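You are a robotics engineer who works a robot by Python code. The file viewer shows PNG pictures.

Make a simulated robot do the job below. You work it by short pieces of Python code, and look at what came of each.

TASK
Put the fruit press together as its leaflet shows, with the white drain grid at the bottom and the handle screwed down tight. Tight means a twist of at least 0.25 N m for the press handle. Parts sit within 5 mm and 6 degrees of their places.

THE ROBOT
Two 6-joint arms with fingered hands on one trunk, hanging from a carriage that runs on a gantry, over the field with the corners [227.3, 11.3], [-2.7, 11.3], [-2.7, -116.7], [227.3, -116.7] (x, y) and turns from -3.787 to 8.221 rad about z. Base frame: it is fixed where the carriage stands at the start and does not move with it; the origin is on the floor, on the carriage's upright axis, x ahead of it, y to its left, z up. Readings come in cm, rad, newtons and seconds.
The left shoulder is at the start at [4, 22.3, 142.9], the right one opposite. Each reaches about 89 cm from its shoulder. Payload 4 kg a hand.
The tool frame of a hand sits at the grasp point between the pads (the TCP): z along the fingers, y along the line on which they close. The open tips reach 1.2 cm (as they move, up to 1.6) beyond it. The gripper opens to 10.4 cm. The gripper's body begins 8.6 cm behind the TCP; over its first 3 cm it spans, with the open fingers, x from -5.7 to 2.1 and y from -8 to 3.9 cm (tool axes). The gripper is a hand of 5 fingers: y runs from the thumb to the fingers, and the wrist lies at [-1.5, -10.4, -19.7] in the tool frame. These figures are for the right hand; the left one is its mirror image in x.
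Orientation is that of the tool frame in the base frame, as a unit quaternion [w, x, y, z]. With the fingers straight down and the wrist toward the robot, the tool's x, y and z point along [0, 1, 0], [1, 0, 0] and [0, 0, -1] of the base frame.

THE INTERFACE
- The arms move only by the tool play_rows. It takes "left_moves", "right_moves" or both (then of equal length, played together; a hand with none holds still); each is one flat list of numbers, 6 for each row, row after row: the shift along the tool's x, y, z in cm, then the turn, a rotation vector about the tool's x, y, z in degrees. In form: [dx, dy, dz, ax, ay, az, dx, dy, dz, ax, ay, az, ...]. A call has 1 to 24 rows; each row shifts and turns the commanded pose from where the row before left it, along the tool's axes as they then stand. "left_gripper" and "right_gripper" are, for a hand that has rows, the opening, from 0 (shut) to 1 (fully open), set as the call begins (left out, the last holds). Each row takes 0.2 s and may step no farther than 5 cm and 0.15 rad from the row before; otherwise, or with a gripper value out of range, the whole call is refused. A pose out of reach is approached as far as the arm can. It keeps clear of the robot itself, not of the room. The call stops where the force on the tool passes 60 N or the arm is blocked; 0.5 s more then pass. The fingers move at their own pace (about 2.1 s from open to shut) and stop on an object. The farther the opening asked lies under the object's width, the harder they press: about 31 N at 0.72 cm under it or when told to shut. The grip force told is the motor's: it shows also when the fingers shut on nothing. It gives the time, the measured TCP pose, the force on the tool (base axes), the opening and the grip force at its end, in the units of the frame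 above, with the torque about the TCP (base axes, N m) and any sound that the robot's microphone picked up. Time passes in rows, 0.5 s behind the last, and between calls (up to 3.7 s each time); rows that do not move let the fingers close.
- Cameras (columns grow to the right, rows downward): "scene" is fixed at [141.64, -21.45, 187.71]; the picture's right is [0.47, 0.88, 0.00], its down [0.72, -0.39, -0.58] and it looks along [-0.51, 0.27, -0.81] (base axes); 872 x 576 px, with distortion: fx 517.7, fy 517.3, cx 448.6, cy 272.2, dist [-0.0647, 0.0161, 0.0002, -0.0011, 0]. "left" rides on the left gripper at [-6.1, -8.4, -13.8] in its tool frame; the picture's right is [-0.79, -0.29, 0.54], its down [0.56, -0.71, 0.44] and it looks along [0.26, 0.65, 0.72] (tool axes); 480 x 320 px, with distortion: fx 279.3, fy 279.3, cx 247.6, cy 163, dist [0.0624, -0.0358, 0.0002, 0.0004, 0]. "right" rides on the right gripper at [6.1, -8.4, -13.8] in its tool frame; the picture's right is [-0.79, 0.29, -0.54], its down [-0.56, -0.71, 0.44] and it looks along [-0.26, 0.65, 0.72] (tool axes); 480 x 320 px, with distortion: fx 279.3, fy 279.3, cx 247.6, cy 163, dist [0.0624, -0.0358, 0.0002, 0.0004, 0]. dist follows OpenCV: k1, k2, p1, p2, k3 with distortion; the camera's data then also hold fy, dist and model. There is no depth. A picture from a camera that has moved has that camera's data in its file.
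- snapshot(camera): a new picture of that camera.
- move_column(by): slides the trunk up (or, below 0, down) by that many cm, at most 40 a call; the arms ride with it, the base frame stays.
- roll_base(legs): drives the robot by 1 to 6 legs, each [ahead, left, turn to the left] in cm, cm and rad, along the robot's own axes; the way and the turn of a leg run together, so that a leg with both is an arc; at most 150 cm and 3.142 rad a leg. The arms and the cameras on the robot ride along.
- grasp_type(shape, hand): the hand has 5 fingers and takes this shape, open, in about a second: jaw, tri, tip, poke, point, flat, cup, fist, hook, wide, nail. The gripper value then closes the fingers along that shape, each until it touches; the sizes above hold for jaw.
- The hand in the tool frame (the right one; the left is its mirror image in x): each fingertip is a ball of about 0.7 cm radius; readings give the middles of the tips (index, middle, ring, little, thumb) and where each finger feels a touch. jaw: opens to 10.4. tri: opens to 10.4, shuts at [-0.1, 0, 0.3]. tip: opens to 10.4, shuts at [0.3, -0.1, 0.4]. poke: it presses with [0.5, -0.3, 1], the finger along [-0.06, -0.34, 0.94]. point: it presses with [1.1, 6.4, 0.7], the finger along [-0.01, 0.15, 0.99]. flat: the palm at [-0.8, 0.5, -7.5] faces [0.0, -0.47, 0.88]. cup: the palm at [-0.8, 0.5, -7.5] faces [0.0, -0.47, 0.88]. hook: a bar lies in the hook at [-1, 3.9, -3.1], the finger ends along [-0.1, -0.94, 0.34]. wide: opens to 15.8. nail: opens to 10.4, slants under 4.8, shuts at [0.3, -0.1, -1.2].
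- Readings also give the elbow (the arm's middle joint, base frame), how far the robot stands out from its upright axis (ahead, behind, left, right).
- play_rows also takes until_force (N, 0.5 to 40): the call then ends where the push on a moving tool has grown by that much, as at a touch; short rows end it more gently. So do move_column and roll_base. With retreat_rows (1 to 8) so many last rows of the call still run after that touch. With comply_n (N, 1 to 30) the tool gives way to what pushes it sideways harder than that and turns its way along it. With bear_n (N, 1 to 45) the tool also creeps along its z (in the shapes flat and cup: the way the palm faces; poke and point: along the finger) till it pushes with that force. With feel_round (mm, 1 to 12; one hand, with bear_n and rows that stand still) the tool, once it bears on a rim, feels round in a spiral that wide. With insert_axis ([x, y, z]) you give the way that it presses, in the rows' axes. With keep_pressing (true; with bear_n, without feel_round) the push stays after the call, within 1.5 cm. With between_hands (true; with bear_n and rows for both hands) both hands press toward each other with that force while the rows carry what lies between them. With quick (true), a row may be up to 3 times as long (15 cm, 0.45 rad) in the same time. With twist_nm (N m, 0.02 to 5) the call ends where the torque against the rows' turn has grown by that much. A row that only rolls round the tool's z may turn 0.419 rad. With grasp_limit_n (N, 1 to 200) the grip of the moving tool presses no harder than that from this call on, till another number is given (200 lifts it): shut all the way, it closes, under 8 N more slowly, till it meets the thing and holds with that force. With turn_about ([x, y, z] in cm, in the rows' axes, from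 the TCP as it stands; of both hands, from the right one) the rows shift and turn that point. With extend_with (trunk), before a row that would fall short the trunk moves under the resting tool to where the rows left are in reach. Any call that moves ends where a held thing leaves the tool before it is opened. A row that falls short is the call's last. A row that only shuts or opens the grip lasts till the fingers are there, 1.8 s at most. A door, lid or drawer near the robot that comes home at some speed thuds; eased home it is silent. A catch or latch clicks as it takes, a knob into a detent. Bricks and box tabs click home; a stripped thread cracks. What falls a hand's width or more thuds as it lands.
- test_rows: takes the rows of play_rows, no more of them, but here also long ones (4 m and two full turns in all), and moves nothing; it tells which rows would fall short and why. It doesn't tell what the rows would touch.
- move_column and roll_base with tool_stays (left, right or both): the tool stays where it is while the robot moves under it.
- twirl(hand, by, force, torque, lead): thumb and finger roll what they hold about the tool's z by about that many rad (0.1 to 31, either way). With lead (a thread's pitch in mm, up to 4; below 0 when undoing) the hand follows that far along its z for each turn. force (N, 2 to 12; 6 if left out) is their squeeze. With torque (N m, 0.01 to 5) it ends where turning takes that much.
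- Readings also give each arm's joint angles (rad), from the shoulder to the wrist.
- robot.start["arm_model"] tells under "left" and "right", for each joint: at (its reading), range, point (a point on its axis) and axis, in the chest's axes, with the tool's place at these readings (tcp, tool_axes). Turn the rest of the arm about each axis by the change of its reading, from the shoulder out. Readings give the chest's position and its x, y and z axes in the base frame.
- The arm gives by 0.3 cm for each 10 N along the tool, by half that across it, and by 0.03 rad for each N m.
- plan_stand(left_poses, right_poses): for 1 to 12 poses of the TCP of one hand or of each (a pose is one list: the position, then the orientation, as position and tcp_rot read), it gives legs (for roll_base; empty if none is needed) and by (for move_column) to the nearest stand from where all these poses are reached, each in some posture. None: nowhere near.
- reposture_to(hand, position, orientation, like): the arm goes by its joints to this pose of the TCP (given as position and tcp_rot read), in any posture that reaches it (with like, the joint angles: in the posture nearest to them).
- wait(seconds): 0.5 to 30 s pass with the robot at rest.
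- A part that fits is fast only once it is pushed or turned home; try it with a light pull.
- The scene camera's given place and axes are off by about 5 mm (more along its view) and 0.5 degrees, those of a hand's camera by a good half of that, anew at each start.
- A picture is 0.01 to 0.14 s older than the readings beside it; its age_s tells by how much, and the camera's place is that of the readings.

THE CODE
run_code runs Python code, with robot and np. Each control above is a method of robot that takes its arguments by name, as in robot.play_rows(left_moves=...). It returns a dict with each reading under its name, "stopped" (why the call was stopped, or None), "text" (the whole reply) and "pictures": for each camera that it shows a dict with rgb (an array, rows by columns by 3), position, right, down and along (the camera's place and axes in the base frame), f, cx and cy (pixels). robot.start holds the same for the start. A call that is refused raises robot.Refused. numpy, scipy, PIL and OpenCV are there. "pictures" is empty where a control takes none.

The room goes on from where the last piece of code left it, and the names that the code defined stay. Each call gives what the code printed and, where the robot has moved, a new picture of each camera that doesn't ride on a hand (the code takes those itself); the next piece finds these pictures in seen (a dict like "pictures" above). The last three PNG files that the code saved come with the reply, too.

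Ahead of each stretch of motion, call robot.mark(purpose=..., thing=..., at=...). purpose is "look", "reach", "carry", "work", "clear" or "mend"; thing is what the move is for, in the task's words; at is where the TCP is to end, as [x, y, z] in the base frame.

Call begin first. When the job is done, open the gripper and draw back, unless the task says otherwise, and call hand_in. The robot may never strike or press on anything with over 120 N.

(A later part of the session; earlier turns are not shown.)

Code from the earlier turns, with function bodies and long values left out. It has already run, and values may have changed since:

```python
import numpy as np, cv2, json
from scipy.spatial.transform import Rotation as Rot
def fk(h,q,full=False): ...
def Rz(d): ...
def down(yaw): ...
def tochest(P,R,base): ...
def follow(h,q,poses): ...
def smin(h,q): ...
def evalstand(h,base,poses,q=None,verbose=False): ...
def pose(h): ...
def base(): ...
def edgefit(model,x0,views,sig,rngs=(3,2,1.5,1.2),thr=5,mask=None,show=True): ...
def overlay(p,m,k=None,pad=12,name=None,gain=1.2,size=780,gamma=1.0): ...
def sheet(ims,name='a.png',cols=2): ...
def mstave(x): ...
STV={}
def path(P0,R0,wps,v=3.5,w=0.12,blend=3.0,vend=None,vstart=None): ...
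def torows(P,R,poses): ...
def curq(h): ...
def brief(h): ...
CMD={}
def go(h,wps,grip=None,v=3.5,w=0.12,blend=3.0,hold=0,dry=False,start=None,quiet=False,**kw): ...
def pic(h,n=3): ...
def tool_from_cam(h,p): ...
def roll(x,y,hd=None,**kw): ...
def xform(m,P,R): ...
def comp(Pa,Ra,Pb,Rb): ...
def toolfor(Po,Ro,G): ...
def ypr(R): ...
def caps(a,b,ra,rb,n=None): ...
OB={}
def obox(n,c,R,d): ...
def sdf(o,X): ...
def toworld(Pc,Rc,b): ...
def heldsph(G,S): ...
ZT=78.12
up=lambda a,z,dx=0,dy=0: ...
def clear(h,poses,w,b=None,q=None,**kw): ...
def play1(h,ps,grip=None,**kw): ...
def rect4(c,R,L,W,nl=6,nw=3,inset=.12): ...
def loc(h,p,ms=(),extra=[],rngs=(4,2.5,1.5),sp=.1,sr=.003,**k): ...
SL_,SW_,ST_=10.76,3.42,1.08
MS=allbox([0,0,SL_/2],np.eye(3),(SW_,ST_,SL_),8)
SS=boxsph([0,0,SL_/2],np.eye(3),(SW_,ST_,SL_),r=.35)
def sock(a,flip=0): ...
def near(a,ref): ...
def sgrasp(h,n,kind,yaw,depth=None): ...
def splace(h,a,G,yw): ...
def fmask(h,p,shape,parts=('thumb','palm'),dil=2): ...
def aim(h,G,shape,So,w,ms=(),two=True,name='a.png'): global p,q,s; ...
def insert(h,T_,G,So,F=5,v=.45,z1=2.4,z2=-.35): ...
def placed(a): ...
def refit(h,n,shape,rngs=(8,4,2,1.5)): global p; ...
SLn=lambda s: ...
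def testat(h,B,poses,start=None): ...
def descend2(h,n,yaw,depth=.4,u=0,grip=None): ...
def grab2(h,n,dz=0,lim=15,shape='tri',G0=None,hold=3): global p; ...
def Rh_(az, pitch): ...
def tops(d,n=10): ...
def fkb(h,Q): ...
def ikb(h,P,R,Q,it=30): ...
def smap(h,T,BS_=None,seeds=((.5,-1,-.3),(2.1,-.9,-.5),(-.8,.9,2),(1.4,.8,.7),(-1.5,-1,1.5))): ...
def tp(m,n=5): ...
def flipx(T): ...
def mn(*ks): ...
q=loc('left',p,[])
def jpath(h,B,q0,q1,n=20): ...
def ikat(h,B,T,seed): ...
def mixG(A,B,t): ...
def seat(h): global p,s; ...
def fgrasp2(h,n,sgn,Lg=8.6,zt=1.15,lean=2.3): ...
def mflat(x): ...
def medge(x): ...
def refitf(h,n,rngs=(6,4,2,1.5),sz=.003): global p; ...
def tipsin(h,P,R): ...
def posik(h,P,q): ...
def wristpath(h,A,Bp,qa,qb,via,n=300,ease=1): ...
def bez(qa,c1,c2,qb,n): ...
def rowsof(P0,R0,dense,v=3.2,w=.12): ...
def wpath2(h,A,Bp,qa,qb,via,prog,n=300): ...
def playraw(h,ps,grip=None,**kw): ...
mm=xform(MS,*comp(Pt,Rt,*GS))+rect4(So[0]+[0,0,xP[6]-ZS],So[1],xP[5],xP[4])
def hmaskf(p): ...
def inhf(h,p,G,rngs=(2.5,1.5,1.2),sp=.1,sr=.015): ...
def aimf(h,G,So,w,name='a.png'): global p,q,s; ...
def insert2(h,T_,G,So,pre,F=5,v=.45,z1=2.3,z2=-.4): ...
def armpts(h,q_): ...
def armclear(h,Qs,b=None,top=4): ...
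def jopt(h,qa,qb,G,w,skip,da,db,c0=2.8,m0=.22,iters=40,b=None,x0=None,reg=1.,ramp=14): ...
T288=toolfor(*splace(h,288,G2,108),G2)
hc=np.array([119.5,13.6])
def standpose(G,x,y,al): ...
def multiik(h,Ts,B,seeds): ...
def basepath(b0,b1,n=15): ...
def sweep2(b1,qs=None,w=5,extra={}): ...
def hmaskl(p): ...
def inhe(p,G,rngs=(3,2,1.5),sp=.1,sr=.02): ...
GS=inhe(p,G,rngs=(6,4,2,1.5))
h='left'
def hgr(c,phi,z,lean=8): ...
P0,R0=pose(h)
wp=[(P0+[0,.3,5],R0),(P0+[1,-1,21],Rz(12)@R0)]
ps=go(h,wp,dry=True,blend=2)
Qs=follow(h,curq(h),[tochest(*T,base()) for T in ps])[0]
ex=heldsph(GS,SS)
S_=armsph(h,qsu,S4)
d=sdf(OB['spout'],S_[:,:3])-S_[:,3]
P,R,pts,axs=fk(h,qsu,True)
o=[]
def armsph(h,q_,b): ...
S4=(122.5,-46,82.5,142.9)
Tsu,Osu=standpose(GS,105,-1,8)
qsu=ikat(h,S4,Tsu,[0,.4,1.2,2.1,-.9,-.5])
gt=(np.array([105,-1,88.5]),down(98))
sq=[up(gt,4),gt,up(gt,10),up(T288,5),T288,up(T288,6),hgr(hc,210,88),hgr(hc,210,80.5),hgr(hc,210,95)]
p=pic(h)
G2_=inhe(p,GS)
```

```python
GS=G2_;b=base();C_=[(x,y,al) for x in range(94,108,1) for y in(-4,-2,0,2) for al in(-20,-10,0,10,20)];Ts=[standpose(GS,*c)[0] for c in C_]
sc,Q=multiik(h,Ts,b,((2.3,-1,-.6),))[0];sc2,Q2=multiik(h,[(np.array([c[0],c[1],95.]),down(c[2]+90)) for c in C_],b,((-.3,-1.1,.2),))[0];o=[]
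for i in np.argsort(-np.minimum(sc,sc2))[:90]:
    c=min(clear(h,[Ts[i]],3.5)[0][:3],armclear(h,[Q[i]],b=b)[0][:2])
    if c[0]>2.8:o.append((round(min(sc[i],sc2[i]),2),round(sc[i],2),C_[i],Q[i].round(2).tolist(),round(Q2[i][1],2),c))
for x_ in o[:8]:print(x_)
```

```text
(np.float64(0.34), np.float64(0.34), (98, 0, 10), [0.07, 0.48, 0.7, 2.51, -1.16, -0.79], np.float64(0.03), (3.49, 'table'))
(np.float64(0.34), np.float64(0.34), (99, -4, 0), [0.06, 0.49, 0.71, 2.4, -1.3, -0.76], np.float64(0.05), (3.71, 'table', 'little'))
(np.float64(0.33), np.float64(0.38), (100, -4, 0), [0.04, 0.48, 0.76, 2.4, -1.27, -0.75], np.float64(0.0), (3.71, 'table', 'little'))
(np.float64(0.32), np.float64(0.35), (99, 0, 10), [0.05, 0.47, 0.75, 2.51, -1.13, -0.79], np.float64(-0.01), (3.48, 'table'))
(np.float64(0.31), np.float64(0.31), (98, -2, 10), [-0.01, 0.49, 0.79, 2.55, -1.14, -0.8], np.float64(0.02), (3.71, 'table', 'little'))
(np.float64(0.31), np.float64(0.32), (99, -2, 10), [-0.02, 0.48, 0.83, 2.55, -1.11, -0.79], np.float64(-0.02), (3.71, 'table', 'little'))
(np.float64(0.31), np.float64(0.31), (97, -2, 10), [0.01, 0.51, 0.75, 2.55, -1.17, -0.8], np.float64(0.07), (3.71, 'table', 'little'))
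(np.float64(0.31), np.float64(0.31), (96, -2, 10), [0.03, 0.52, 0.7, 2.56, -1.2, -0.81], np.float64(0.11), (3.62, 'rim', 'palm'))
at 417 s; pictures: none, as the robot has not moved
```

```python
Tsu,Osu=standpose(GS,98,-.5,10);P0,R0=pose(h);qa=curq(h);Bp=up(Tsu,3.5);qb=ikat(h,b,Bp,[0,.4,.9,2.4,-1,-.7]);db=ikat(h,b,up(Bp,5),qb)-qb;print(qa,qb)
dn,Q=jopt(h,qa,qb,GS,.9,(),(qb-qa)*.25,db,c0=5,m0=.2,iters=25,reg=3)
print(np.c_[Q[::30],[p_[0] for p_ in dn[::30]]].round(2));print(clear(h,dn[::5],.9,extra=heldsph(GS,SS),top=6),armclear(h,Q[::10]),min(smin(h,x) for x in Q))
ps=rowsof(P0,R0,dn[1:]+path(*Bp,[up(Tsu,1.5)],v=.05),v=3.2,w=.12);print(len(ps),robot.test_rows(left_moves=torows(P0,R0,ps[:23]+[Tsu]))['text'][:200])
```

```text
[ 0.176  0.663  1.756  1.169 -1.454 -0.873] [-0.092  0.546  1.033  2.568 -0.997 -0.694]
[ 0.98  1.    0.04  0.07 -0.   -0.07 -0.02 -0.02  0.    0.    0.   -0.06 -0.04 -0.01] 3.4
[[  0.18   0.66   1.76   1.17  -1.45  -0.87  91.69   6.41 101.59]
 [  0.15   0.66   1.7    1.29  -1.41  -0.86  93.28   5.28  99.92]
 [  0.12   0.68   1.64   1.44  -1.34  -0.84  94.59   4.16  98.71]
 [  0.09   0.69   1.57   1.6   -1.28  -0.81  95.68   3.05  97.82]
 [  0.05   0.7    1.5    1.78  -1.21  -0.79  96.57   2.01  97.12]
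 [  0.     0.7    1.43   1.96  -1.14  -0.76  97.26   1.13  96.5 ]
 [ -0.04   0.69   1.35   2.13  -1.08  -0.73  97.67   0.49  95.81]
 [ -0.08   0.66   1.28   2.3   -1.02  -0.71  97.73   0.08  94.9 ]
 [ -0.11   0.62   1.2    2.44  -0.99  -0.69  97.52  -0.17  93.68]
 [ -0.11   0.58   1.11   2.54  -0.97  -0.68  97.28  -0.37  92.21]]
[(3.68, 'table', 'held', 59), (4.57, 'rim', 'palm', 59), (4.98, 'k324', 'palm', 35), (5.54, 'bowl2', 'palm', 59), (5.9, 'k252', 'wrist', 36), (6.03, 'spout', 'wrist', 59)] [(5.31, 'k252', 17), (6.09, 'spout', 23), (6.48, 'k324', 16), (7.03, 'table', 29)] 0.23347166793792243
20 every row is in reach
left fingertips at the last pose, as now bent (base frame): [[97.5, 0.6, 87.9], [97.3, 0.5, 86.3], [90.7, -2.3, 85.0], [90.3, -2.6, 83.5], [97.7, -1.6, 87.3]]
at 417 s; pictures: scene
```

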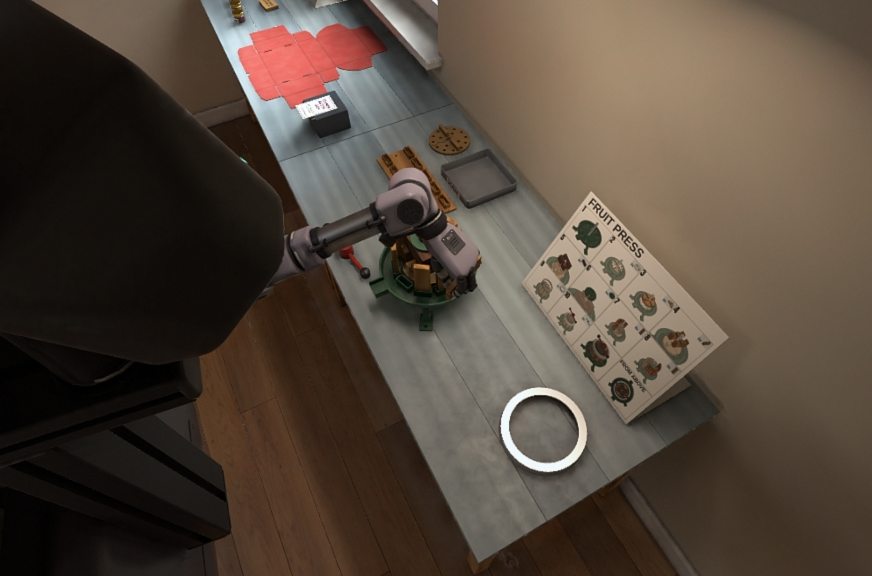

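```python
CMD[h]=(P0,R0);r=playraw(h,ps)
p=pic(h);s=pic('scene');sl=SLn(s);G2_=inhe(p,GS,rngs=(2.5,1.5,1.2),sr=.012);Pt,Rt=tool_from_cam(h,p);Po,Ro=comp(Pt,Rt,*G2_);print(Po,Ro[:,2],ypr(Ro))
sheet([overlay(p,xform(MS,Po,Ro),gamma=.7,size=800,pad=15),overlay(sl,xform(MS,Po,Ro),gamma=.7,size=800,pad=10)],'a.png')
```

```text
left t 421.8 P [97.32 -0.58 88.83] yaw 101.6 z-axis [ 0.977  0.203 -0.065] F [-0.4, -0.5, 0.4] T [0.02, 0.02, -0.02] w 0.74 g 14.6 stopped: None
    left_touch: [[-0.67, 0.69, 0.37], [1.02, 0.51, 0.25], -, -, [-0.04, -0.62, 0.31]]
    left joints allow a turn about the tool's z of: [0.175, -2.443]
[-0.017  0.513  0.871  2.543 -1.086 -0.745]
n [55] med 0.13078040597271215 x [ 0.017 -0.064  0.034  0.004  0.003  0.046]
[98.057 -0.387 79.713] [ 0.005 -0.005  1.   ] [-167.39    -0.242   -0.326]
at 422 s; pictures: scene, a.png
```

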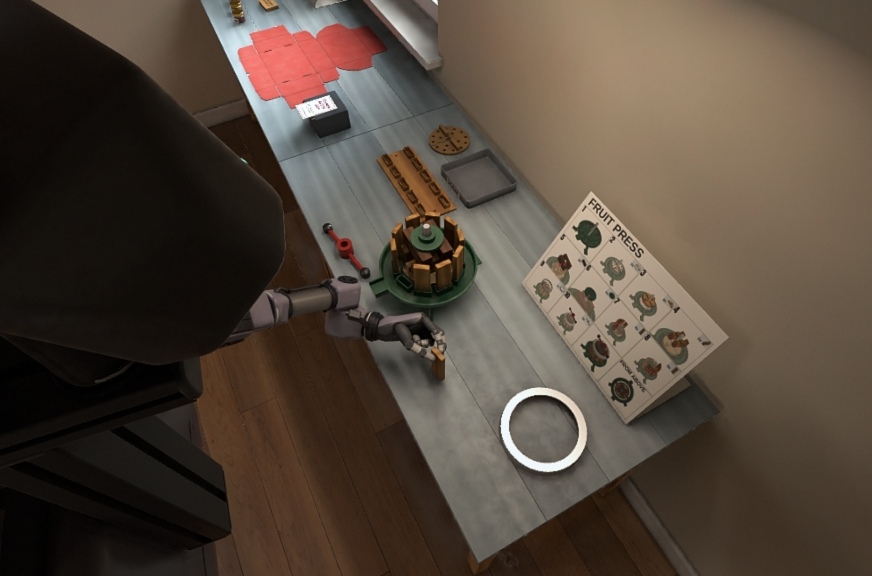

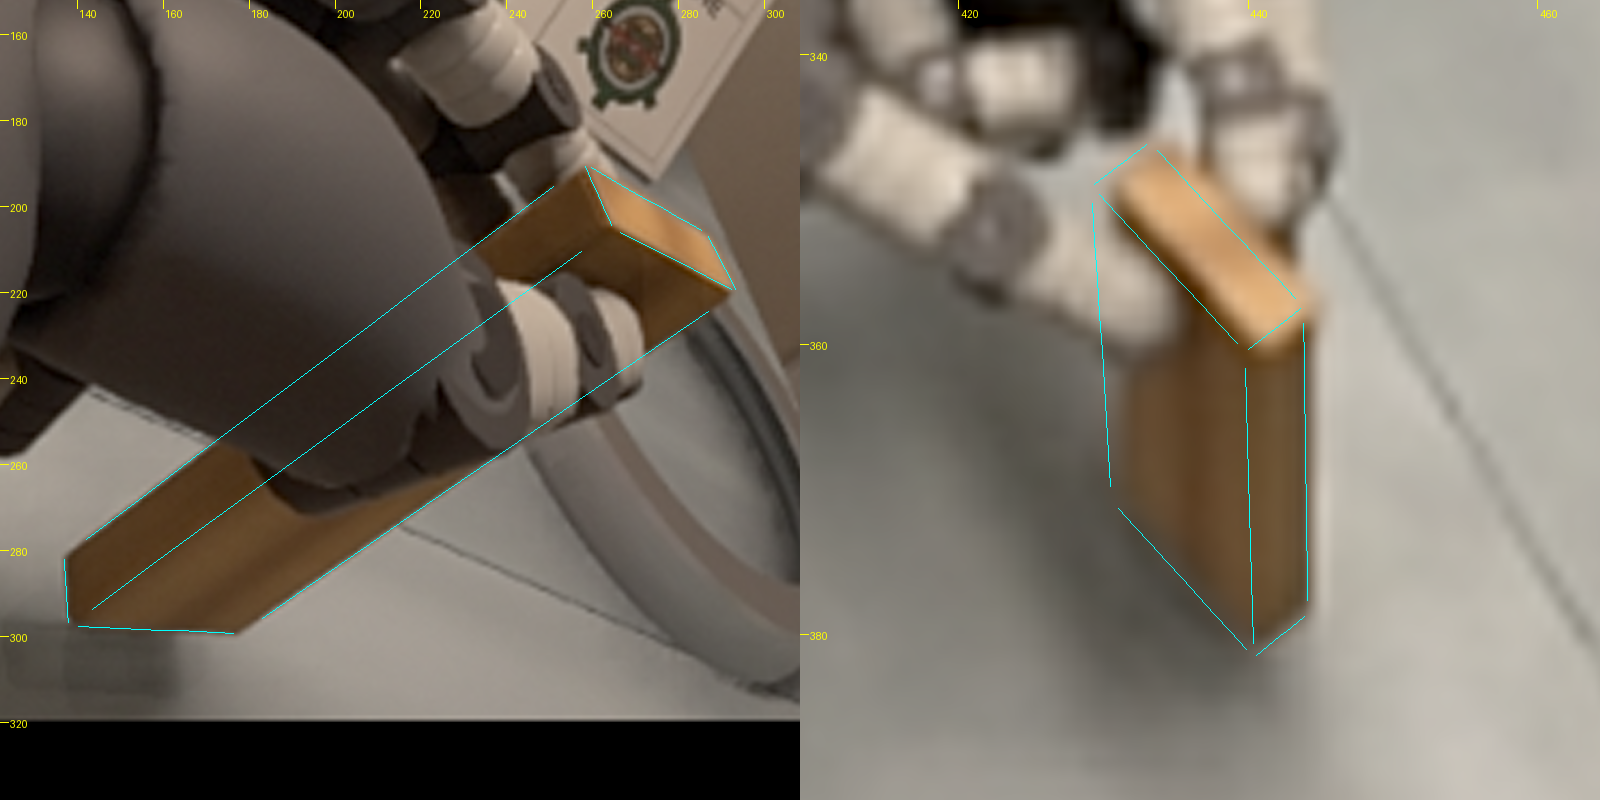

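```python
GS=G2_;Rup=Rz(ypr(Ro)[0]);T=toolfor(np.r_[Po[:2],ZT],Rup,GS);CMD[h]=(Pt,Rt)
ps=path(Pt,Rt,[up(T,.7)],v=.6)+path(*up(T,.7),[up(T,-.35)],v=.22);r=play1(h,ps,until_force=2)
p=pic(h);G2_=inhe(p,GS,rngs=(2.5,1.5,1.2),sr=.012);Pt,Rt=tool_from_cam(h,p);Po,Ro=comp(Pt,Rt,*G2_);print(Po,Ro[:,2],ypr(Ro))
overlay(p,xform(MS,Po,Ro),gamma=.7,size=800,pad=15,name='a.png')
```

```text
left t 423.7 P [97.26 -0.52 87.4 ] yaw 101.6 z-axis [ 0.977  0.203 -0.059] F [-0.5, -0.9, 1.2] T [0.02, -0.03, 0.0] w 0.83 g 15.4 stopped: stopped in row 7 (left hand): the force on the tool changed by as much as was asked; the commanded pose now lies on the row's line, as far along as the tool got
    left_touch: [[-0.62, 0.58, 0.28], [0.98, 0.49, 0.33], -, -, [-0.05, -0.59, 0.31]]
    left joints allow a turn about the tool's z of: [0.0, -2.269]
    stopped in row 7 (left hand): the force on the tool changed by as much as was asked; the commanded pose now lies on the row's line, as far along as the tool got
n [56] med 0.17680038286744326 x [-0.022 -0.016  0.025 -0.005 -0.005 -0.002]
[98.05  -0.503 78.18 ] [-0.006  0.004  1.   ] [-167.521    0.277    0.312]
at 424 s; pictures: scene, a.png
```

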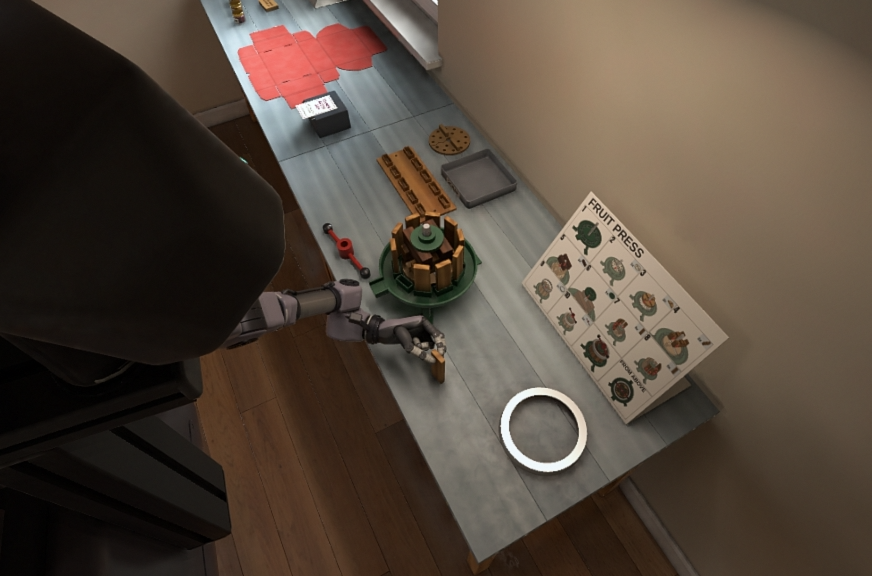

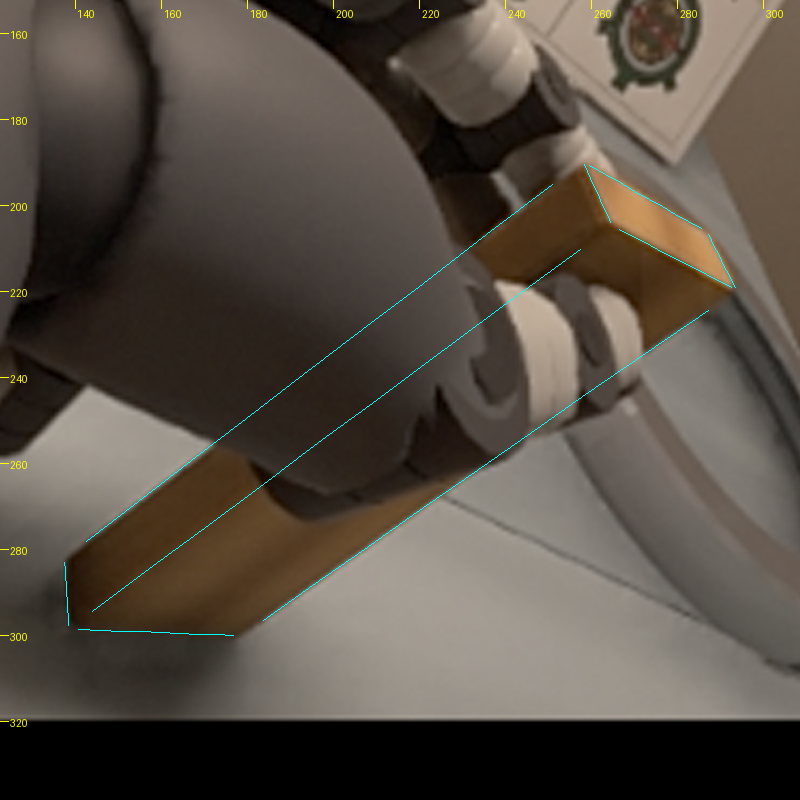

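```python
robot.mark(purpose='reach',thing='stave 10, by its top',at=[98.05,-.4,88.5])
P0,R0=pose(h);CMD[h]=(P0,R0);go(h,[(P0+[0,0,.02],R0)],grip=.2,hold=2)
STV['e1']=np.array([Po[0],Po[1],ypr(Ro)[0]+180,ZT,SW_,ST_,SL_]);p=pic(h)
x1=edgefit(mstave,STV['e1'],[dict(p,mask=hmaskl(p)|fmask(h,p,'tri',parts=('thumb',),dil=1))],[.3,.3,3,.003,.003,.003,.003],rngs=(4,2,1.5));STV['e1']=x1;overlay(p,mstave(x1),gamma=.7,size=700,pad=15,name='a.png')
obox('e1',[x1[0],x1[1],ZT+SL_/2],Rz(x1[2]),(SW_,ST_,SL_))
ge=sgrasp(h,'e1','t',near(x1[2]+90,100),depth=.3);Pt,Rt=tool_from_cam(h,p)
ps=path(Pt,Rt,[ge],v=1,w=.03);Qs,ok=follow(h,curq(h),[tochest(*T,base()) for T in ps]);print(ok,len(ps),np.c_[Qs,[smin(h,x) for x in Qs]][::5].round(2))
print(clear(h,ps,3.2),armclear(h,Qs[::3]))
```

```text
left t 425.3 P [97.26 -0.52 87.4 ] yaw 101.6 z-axis [ 0.977  0.203 -0.059] F [-0.1, 0.4, 0.4] T [0.0, -0.01, 0.02] w 2.21 g 0.0 stopped: None
    left_mean force: [0.4, -0.14, -0.16]
    right_mean force: [0.06, -0.01, 0.47]
    left joints allow a turn about the tool's z of: [0.0, -2.269]
n [25] med 0.13226256936063968 x [97.947 -0.52  11.608 78.12   3.42   1.08  10.76 ]
True 53 [[ 0.04  0.49  0.76  2.52 -1.13 -0.78  0.16]
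 [-0.09  0.53  1.05  2.43 -0.9  -0.7   0.22]
 [-0.18  0.56  1.28  2.25 -0.7  -0.57  0.22]
 [-0.25  0.56  1.49  1.92 -0.54 -0.32  0.17]
 [-0.29  0.51  1.64  1.44 -0.49  0.03  0.17]
 [-0.31  0.45  1.72  1.01 -0.54  0.29  0.22]
 [-0.3   0.38  1.78  0.69 -0.63  0.43  0.29]
 [-0.29  0.3   1.82  0.44 -0.74  0.49  0.37]
 [-0.26  0.22  1.84  0.22 -0.85  0.48  0.42]
 [-0.22  0.12  1.83  0.02 -0.95  0.45  0.43]
 [-0.19  0.03  1.81 -0.18 -1.    0.4   0.42]]
[(0.98, 'e1', 'thumb', 0), (3.77, 'table', 'little', 0), (4.02, 'rim', 'palm', 7), (4.63, 'bowl2', 'palm', 4)] [(3.95, 'table', 0), (4.98, 'spout', 0), (8.06, 'rim', 0), (8.93, 'bowl2', 0)]
at 425 s; pictures: scene, a.png
```

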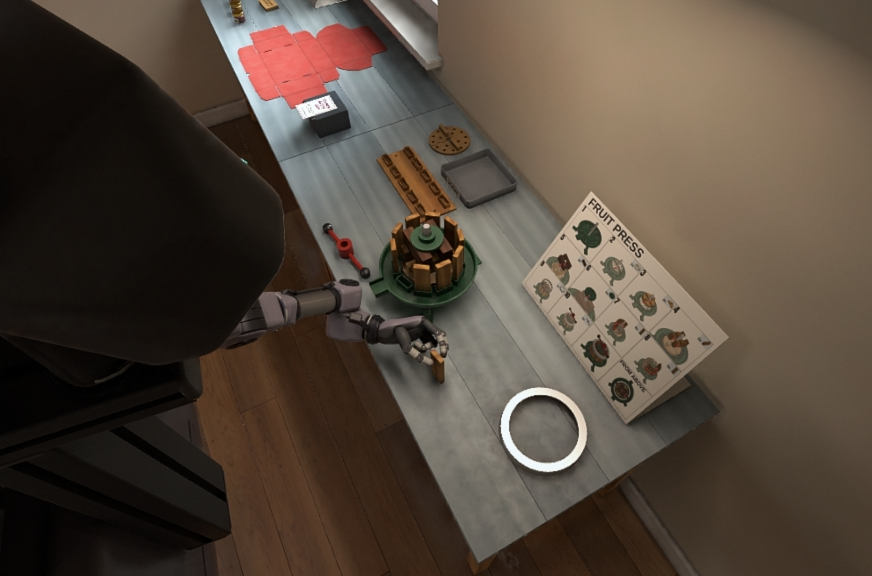

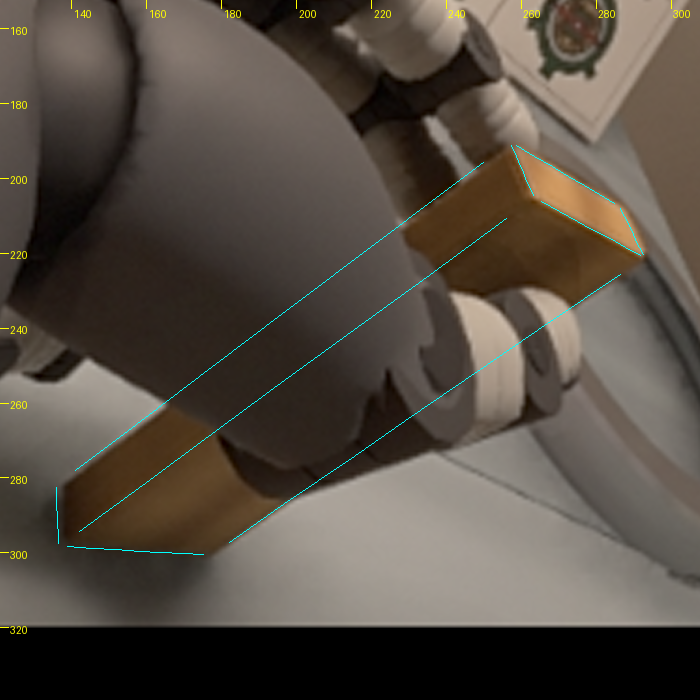

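```python
E=up(ge,2.6);Rm_=Rot.from_rotvec(.2*Rot.from_matrix(E[1]@Rt.T).as_rotvec()).as_matrix()@Rt
wp=[(Pt+[-.2,0,2.6],Rm_),E];ps=path(Pt,Rt,wp,v=1.2,w=.085,blend=1.);print(len(ps),clear(h,ps,3.,skip=())[:2],clear(h,ps[2:],4.4)[:2])
tx=robot.test_rows(left_moves=torows(Pt,Rt,ps[:24]))['text'];print(tx[:80]);assert len(ps)<=24 and tx.startswith('every')
CMD[h]=(Pt,Rt);r=playraw(h,ps,grip=.42)
d=refit(h,'e1','tri');print(d)
```

```text
20 [(0.85, 'e1', 'thumb', 2), (4.0, 'rim', 'palm', 1)] [(1.55, 'e1', 'thumb', 0), (4.08, 'rim', 'palm', 0)]
every row is in reach
left fingertips at the last pose, as now bent (base frame)
left t 429.7 P [97.8  -0.54 91.34] yaw 101.8 z-axis [ 0.002 -0.002 -1.   ] F [0.5, 1.0, 0.7] T [0.01, 0.02, -0.05] w 4.37 g 0.1 stopped: None
    left joints allow a turn about the tool's z of: [2.269, -1.92]
[-0.185  0.024  1.892 -0.199 -1.101  0.377]
n [46] med 0.20452405044985655 x [98.188 -0.355 11.69  78.12   3.421  1.08  10.761]
0.2920414449864032
at 430 s; pictures: scene, a.png
```

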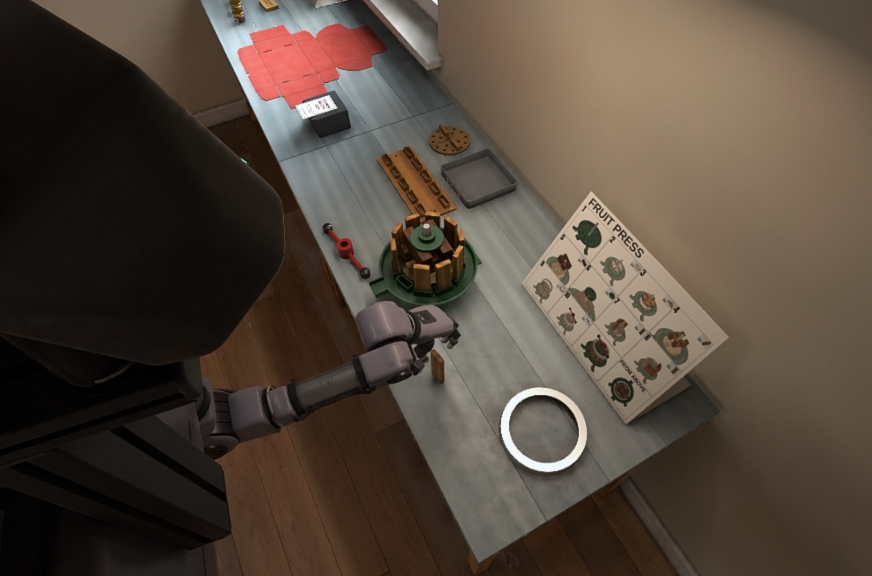

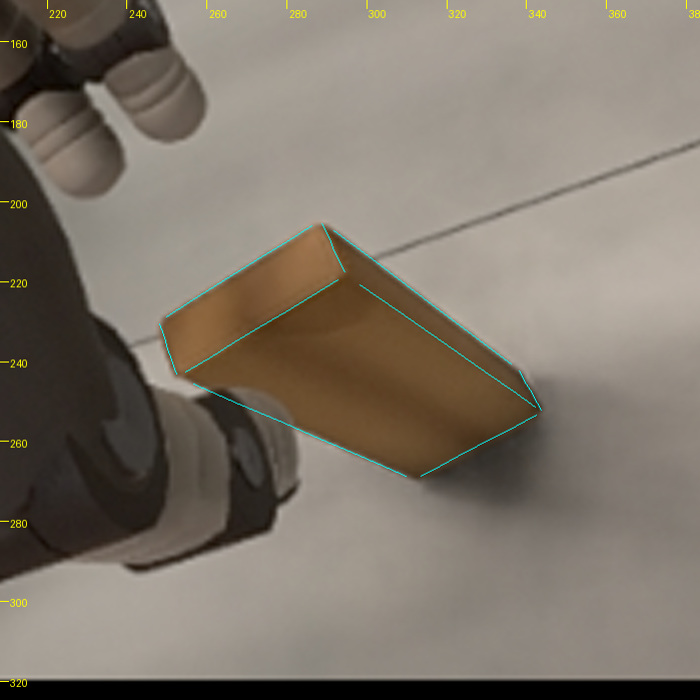

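```python
print(descend2(h,'e1',100,depth=.28,u=.1,grip=.3))
```

```text
left t 430.5 P [98.03 -0.27 88.68] yaw 101.7 z-axis [ 0.002 -0.002 -1.   ] F [0.1, 0.2, -0.2] T [0.01, 0.03, 0.0] w 3.37 g 0.0 stopped: None
    left joints allow a turn about the tool's z of: [2.443, -2.094]
n [41] med 0.15398567700073823 x [98.177 -0.467 11.515 78.12   3.42   1.079 10.76 ]
0.11 [[0.75, 2.51, 10.02], [-1.02, 2.45, 10.01], [-0.02, -2.21, 10.15]]
True
at 430 s; pictures: scene, a.png
```

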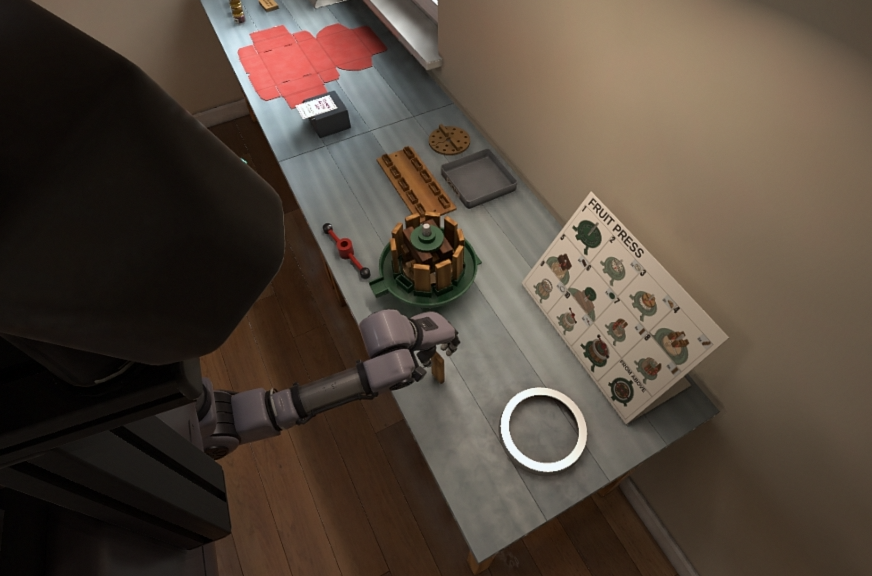

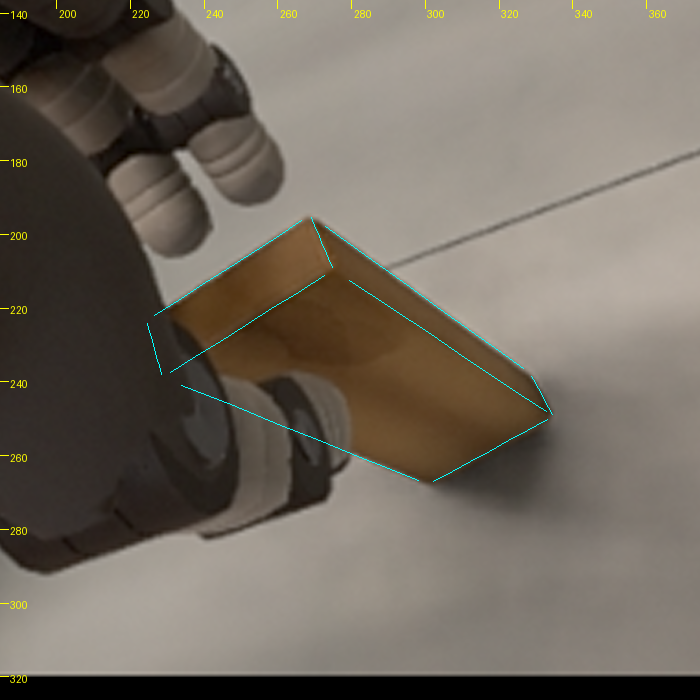

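```python
GS=grab2(h,'e1',dz=0.02)
So=splace(h,288,GS,108);Tp=toolfor(*So,GS);P0,R0=pose(h);rad=Rz(288)[:,0];tan=Rz(288)[:,1]
wp=[(P0+[-1,0,6],R0),(np.array([87,-2.5,98.8]),down(104)),(Tp[0]+4.8*rad+1.5*tan+[0,0,4.6],Tp[1]),(Tp[0]+2*rad+[0,0,4.2],Tp[1]),(Tp[0]+[0,0,3.6],Tp[1]),(Tp[0]+[0,0,2.9],Tp[1])]
ps=go(h,wp,dry=True,blend=1.2,v=2.8)
c1=clear(h,ps[1:],.6,shape='tri',extra=heldsph(GS,SS),top=9);c3=armclear(h,follow(h,curq(h),[tochest(*T,base()) for T in ps])[0]);tx=testat(h,base(),ps);print(c1,c3,tx,clear(h,[Tp],.6)[:2],clear(h,[Tp],1.6)[:2])
if c1[0][0]>.9 and c3[0][0]>2.5 and tx[0].startswith('every'):
    robot.mark(purpose='carry',thing='stave 10 (right half)',at=[float(x) for x in Tp[0]])
    go(h,wp,blend=1.2,v=2.8);Gold=GS
    T_,GS=aim(h,GS,'tri',So,.6);print(GS[0],(So[1].T@(comp(*T_,*Gold)[0]-So[0])).round(2))
```

```text
left t 432.5 P [98.02 -0.28 88.69] yaw 101.8 z-axis [ 0.004 -0.002 -1.   ] F [0.0, 0.9, -1.0] T [-0.01, -0.01, 0.04] w 0.73 g 15.2 stopped: None
    left_mean force: [-0.3, 0.06, 0.28]
    left_touch: [[-0.71, 0.64, 0.36], [0.92, 0.49, 0.33], -, -, [0.05, -0.65, 0.37]]
    right_mean force: [0.0, -0.01, 0.23]
    left joints allow a turn about the tool's z of: [2.443, -2.094]
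nominal [-0.013 -0.131 10.454]
n [50] med 0.16970646781471946 x [-0.066  0.245 -0.035 -0.054 -0.019  0.051]
n [48] med 0.09787577458072148 x [-0.018  0.016 -0.045 -0.001 -0.     0.005]
[98.319 -0.771 78.067] [14.742 -0.372 -3.328] [-0.091 -0.458 10.508]
rows 13 ok True (np.float64(0.38), np.float64(0.14), array([-0.357,  0.884,  1.838,  0.319, -0.85 ,  0.827]))
[(1.0, 'plates', 'held', 11), (1.1, 'sockets', 'held', 11), (1.39, 'k252', 'held', 11), (1.39, 'k324', 'held', 11), (1.41, 'L2', 'held', 11), (1.78, 'hB', 'held', 11), (2.65, 'bowl2', 'held', 11), (2.78, 'disc', 'middle', 11), (2.79, 'rim', 'held', 9)] [(20.32, 'k252', 12), (20.42, 'k324', 12), (20.8, 'spindle', 12), (21.85, 'disc', 12)] ['every row is in reach'] [(1.25, 'disc', 'middle', 0), (1.29, 'k252', 'middle', 0)] [(0.89, 'D1', 'index', 0), (0.89, 'disc', 'middle', 0)]
left t 435.6 P [75.58  2.38 97.62] yaw 105.3 z-axis [-0.021  0.048 -0.999] F [0.5, -1.0, -0.6] T [0.02, 0.03, -0.03] w 0.73 g 15.0 stopped: None
    left_touch: [[-0.72, 0.65, 0.43], [0.9, 0.57, 0.36], -, -, [-0.01, -0.6, 0.28]]
    left joints allow a turn about the tool's z of: [2.269, -1.92]
n [51] med 0.21453960131947614 x [ 0.108 -0.116  0.219 -0.001  0.002 -0.004]
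n [124] med 0.233
cam shift [-0.074 -0.019  0.171  0.001 -0.001  0.001]
one view: foot [-0.01  0.01  3.1 ] ypr [-0.   0.2 -0.2]
n [51, 37] med 0.17516650620713628 x [-0.023  0.034 -0.098 -0.002 -0.003  0.003]
two view: foot [-0.02  0.05  3.  ] ypr [ 0.1  0.  -0.3]
[-0.125 -0.559 10.381] [-0.05  0.16  2.88]
at 436 s; pictures: scene, b.png, a.png
```

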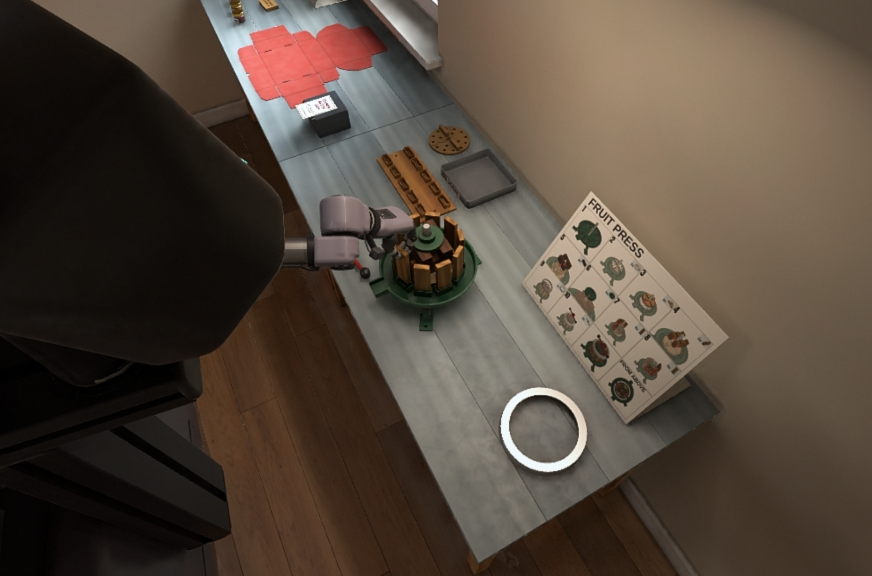

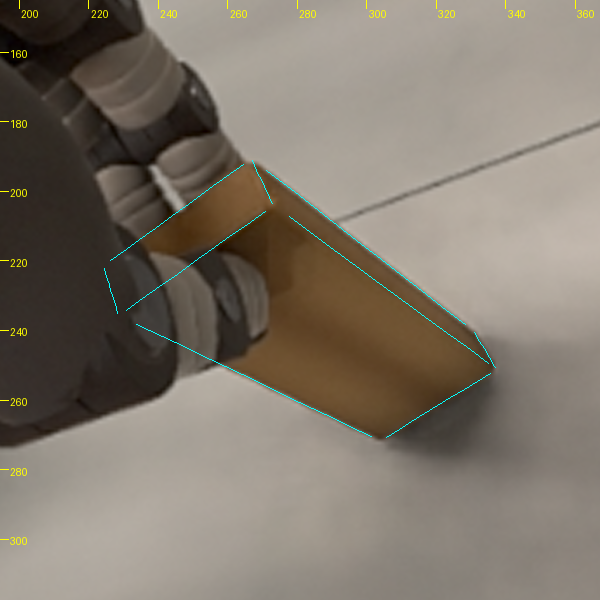

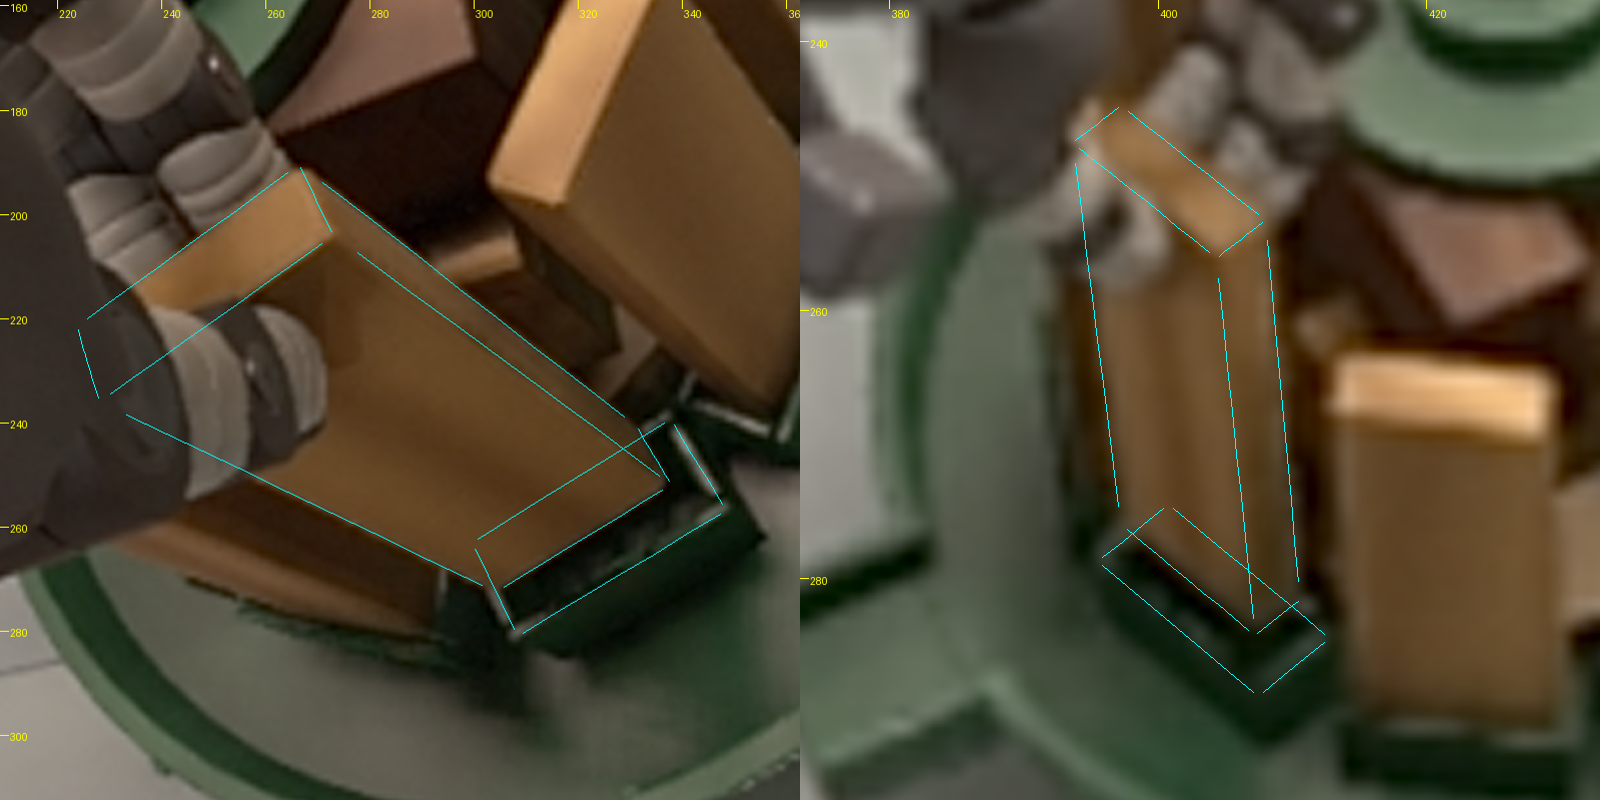

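```python
r=insert(h,T_,GS,So,z1=2.4,z2=-.4);seat(h)
```

```text
left t 438.3 P [75.71  2.29 94.5 ] yaw 104.9 z-axis [-0.025  0.053 -0.998] F [0.0, -0.1, 1.2] T [-0.01, 0.0, 0.01] w 0.74 g 15.2 stopped: stopped in row 10 (left hand): the force on the tool changed by as much as was asked; the commanded pose now lies on the row's line, as far along as the tool got
    left_touch: [[-0.72, 0.63, 0.31], [1.02, 0.53, 0.32], -, -, [-0.06, -0.66, 0.36]]
    left joints allow a turn about the tool's z of: [2.443, -2.269]
    stopped in row 10 (left hand): the force on the tool changed by as much as was asked; the commanded pose now lies on the row's line, as far along as the tool got
foot above floor by arm -0.12
[]
at 438 s; pictures: scene, a.png
```

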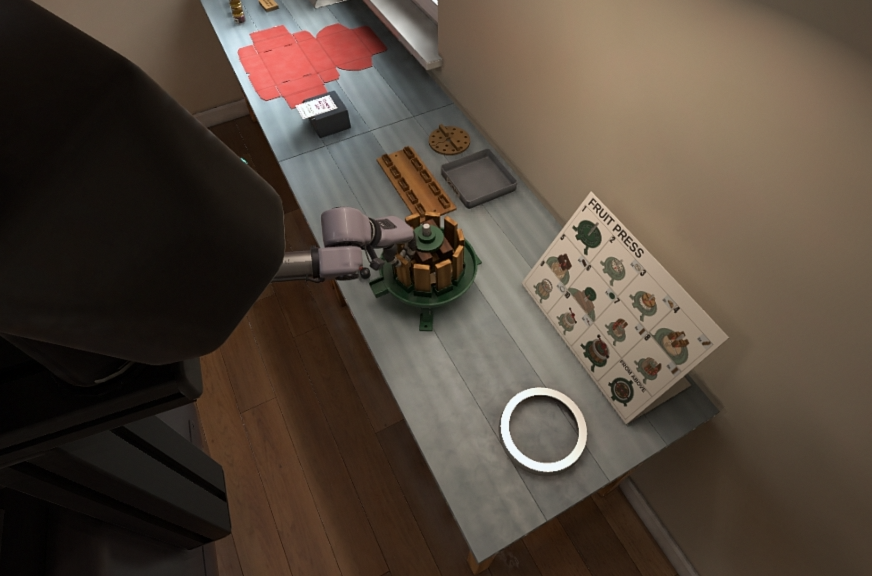

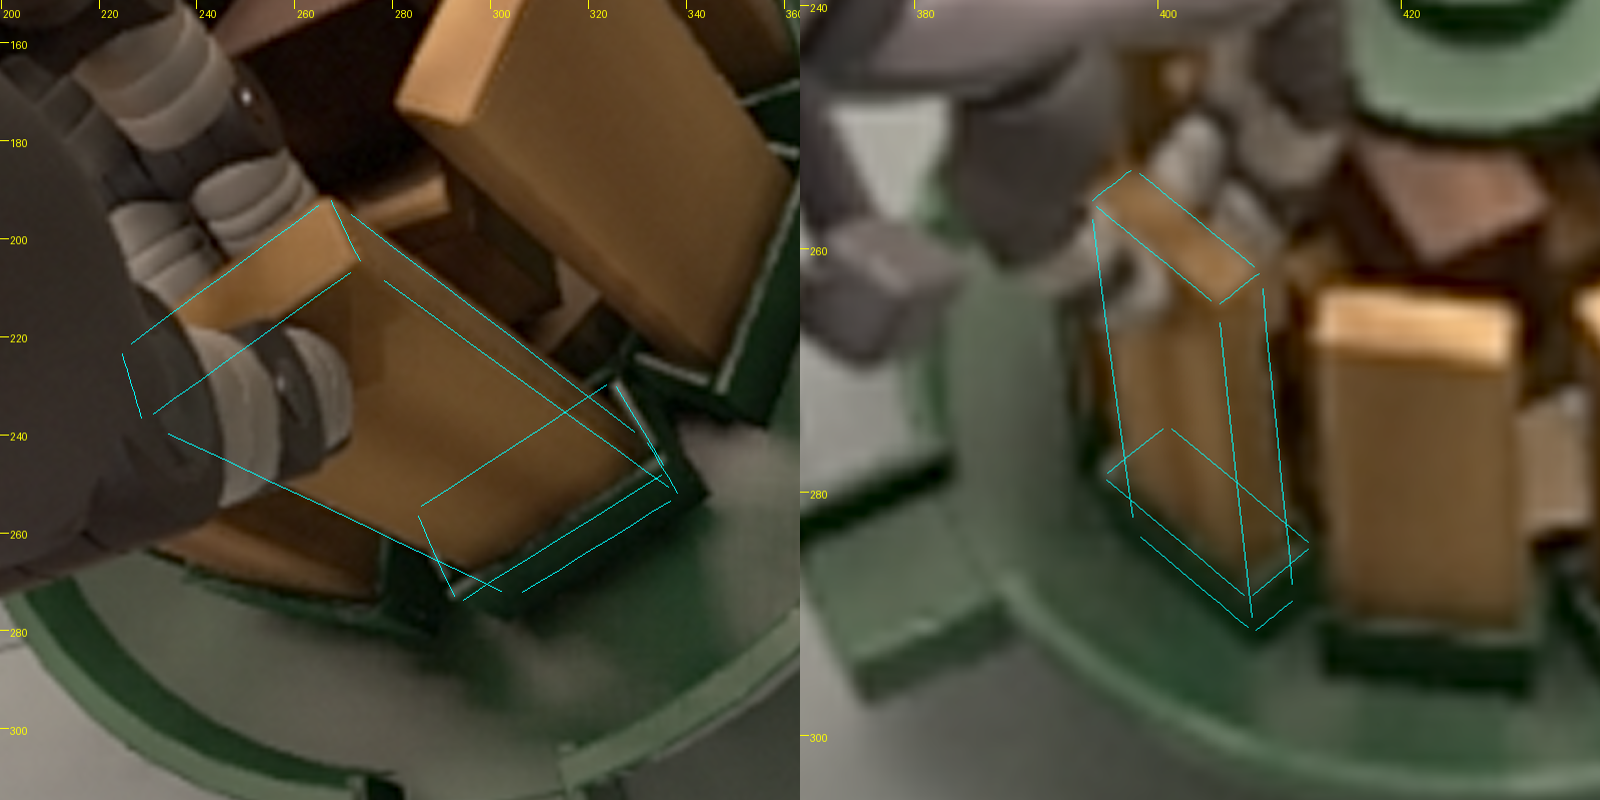

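```python
P0,R0=pose(h);CMD.clear()
robot.mark(purpose='clear',thing='stave 10 (right half)',at=[float(x) for x in P0+[2,-4,7]])
go(h,[(P0+[0,-.03,.1],R0)],grip=.16,hold=2,quiet=True);placed(288);P0,R0=CMD[h]
wp=[(P0+[.1,-.3,3.5],R0),(np.array([79,-2.5,102]),down(98))];ps=go(h,wp,dry=True,blend=1.2);print(clear(h,ps,1.8,skip=('k288',))[:2],testat(h,base(),ps))
go(h,wp,blend=1.2)
p=pic(h);q=loc(h,p,[]);s=pic('scene');sl=SLn(s);pRing=q;sRing=sl
mm=sum([rect4(sock(a)[0]+[0,0,SL_],sock(a)[1],SW_,ST_) for a in range(0,360,36)],[])
sheet([overlay(q,mm,gamma=.7,size=800,pad=15),overlay(sl,mm,gamma=.7,size=800,pad=14)],'a.png')
```

```text
rows 5 ok False (np.float64(0.53), np.float64(0.1), array([-0.592,  1.148,  1.981,  0.309, -0.762,  1.103]))
[(1.48, 'k252', 'middle', 0), (1.49, 'disc', 'middle', 0)] ["left hand would fall short: row 4, 5 (row 4: the arm can't take that pose from this posture; short by 1.5 cm and 0.035 rad; the last pose is in reach with the trunk moved by 5.0 cm; with extend_with the robot looks for a place from which the rows are in reach)"]
rows 5 ok False (np.float64(0.53), np.float64(0.1), array([-0.592,  1.148,  1.981,  0.309, -0.762,  1.103]))
Traceback (most recent call last):
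  File "code296", line 5, in <module>
    go(h,wp,blend=1.2)
    ~~^^^^^^^^^^^^^^^^
  File "code18", line 59, in go
    if not ok and not dry:raise Exception('not reachable')
                          ^^^^^^^^^^^^^^^^^^^^^^^^^^^^^^^^
Exception: not reachable
at 439 s; pictures: scene
```

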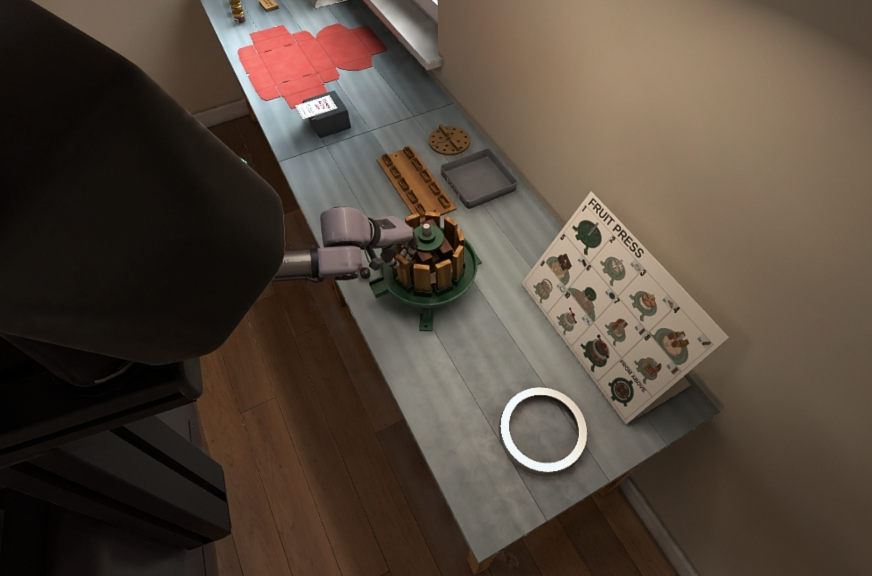

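```python
wp=[(P0+[.1,-.2,3.3],R0),(np.array([81,2.5,100.3]),down(100))];ps=go(h,wp,dry=True,blend=1.2);c1=clear(h,ps,1.8,skip=('k288',))[:3];tx=testat(h,base(),ps);print(c1,tx)
assert tx[0].startswith('every') and c1[0][0]>1
go(h,wp,blend=1.2)
p=pic(h);q=loc(h,p,[]);s=pic('scene');sl=SLn(s);pRing=q;sRing=sl
mm=sum([rect4(sock(a)[0]+[0,0,SL_],sock(a)[1],SW_,ST_) for a in range(0,360,36)],[])
sheet([overlay(q,mm,gamma=.7,size=800,pad=15),overlay(sl,mm,gamma=.7,size=800,pad=14)],'a.png')
```

```text
rows 4 ok True (np.float64(0.54), np.float64(0.24), array([-0.281,  0.836,  1.975,  0.393, -1.047,  0.704]))
[(1.49, 'disc', 'middle', 0), (1.52, 'k252', 'middle', 0), (1.77, 'k324', 'index', 0)] ['every row is in reach']
left t 440.7 P [ 80.73   2.32 100.36] yaw 100.1 z-axis [ 0.  0. -1.] F [-0.1, -1.0, 0.1] T [0.01, 0.03, 0.03] w 1.72 g 0.1 stopped: None
    left joints allow a turn about the tool's z of: [2.094, -1.571]
n [116] med 0.235
cam shift [ 0.007 -0.023  0.061  0.002 -0.001 -0.   ]
at 441 s; pictures: scene, a.png
```

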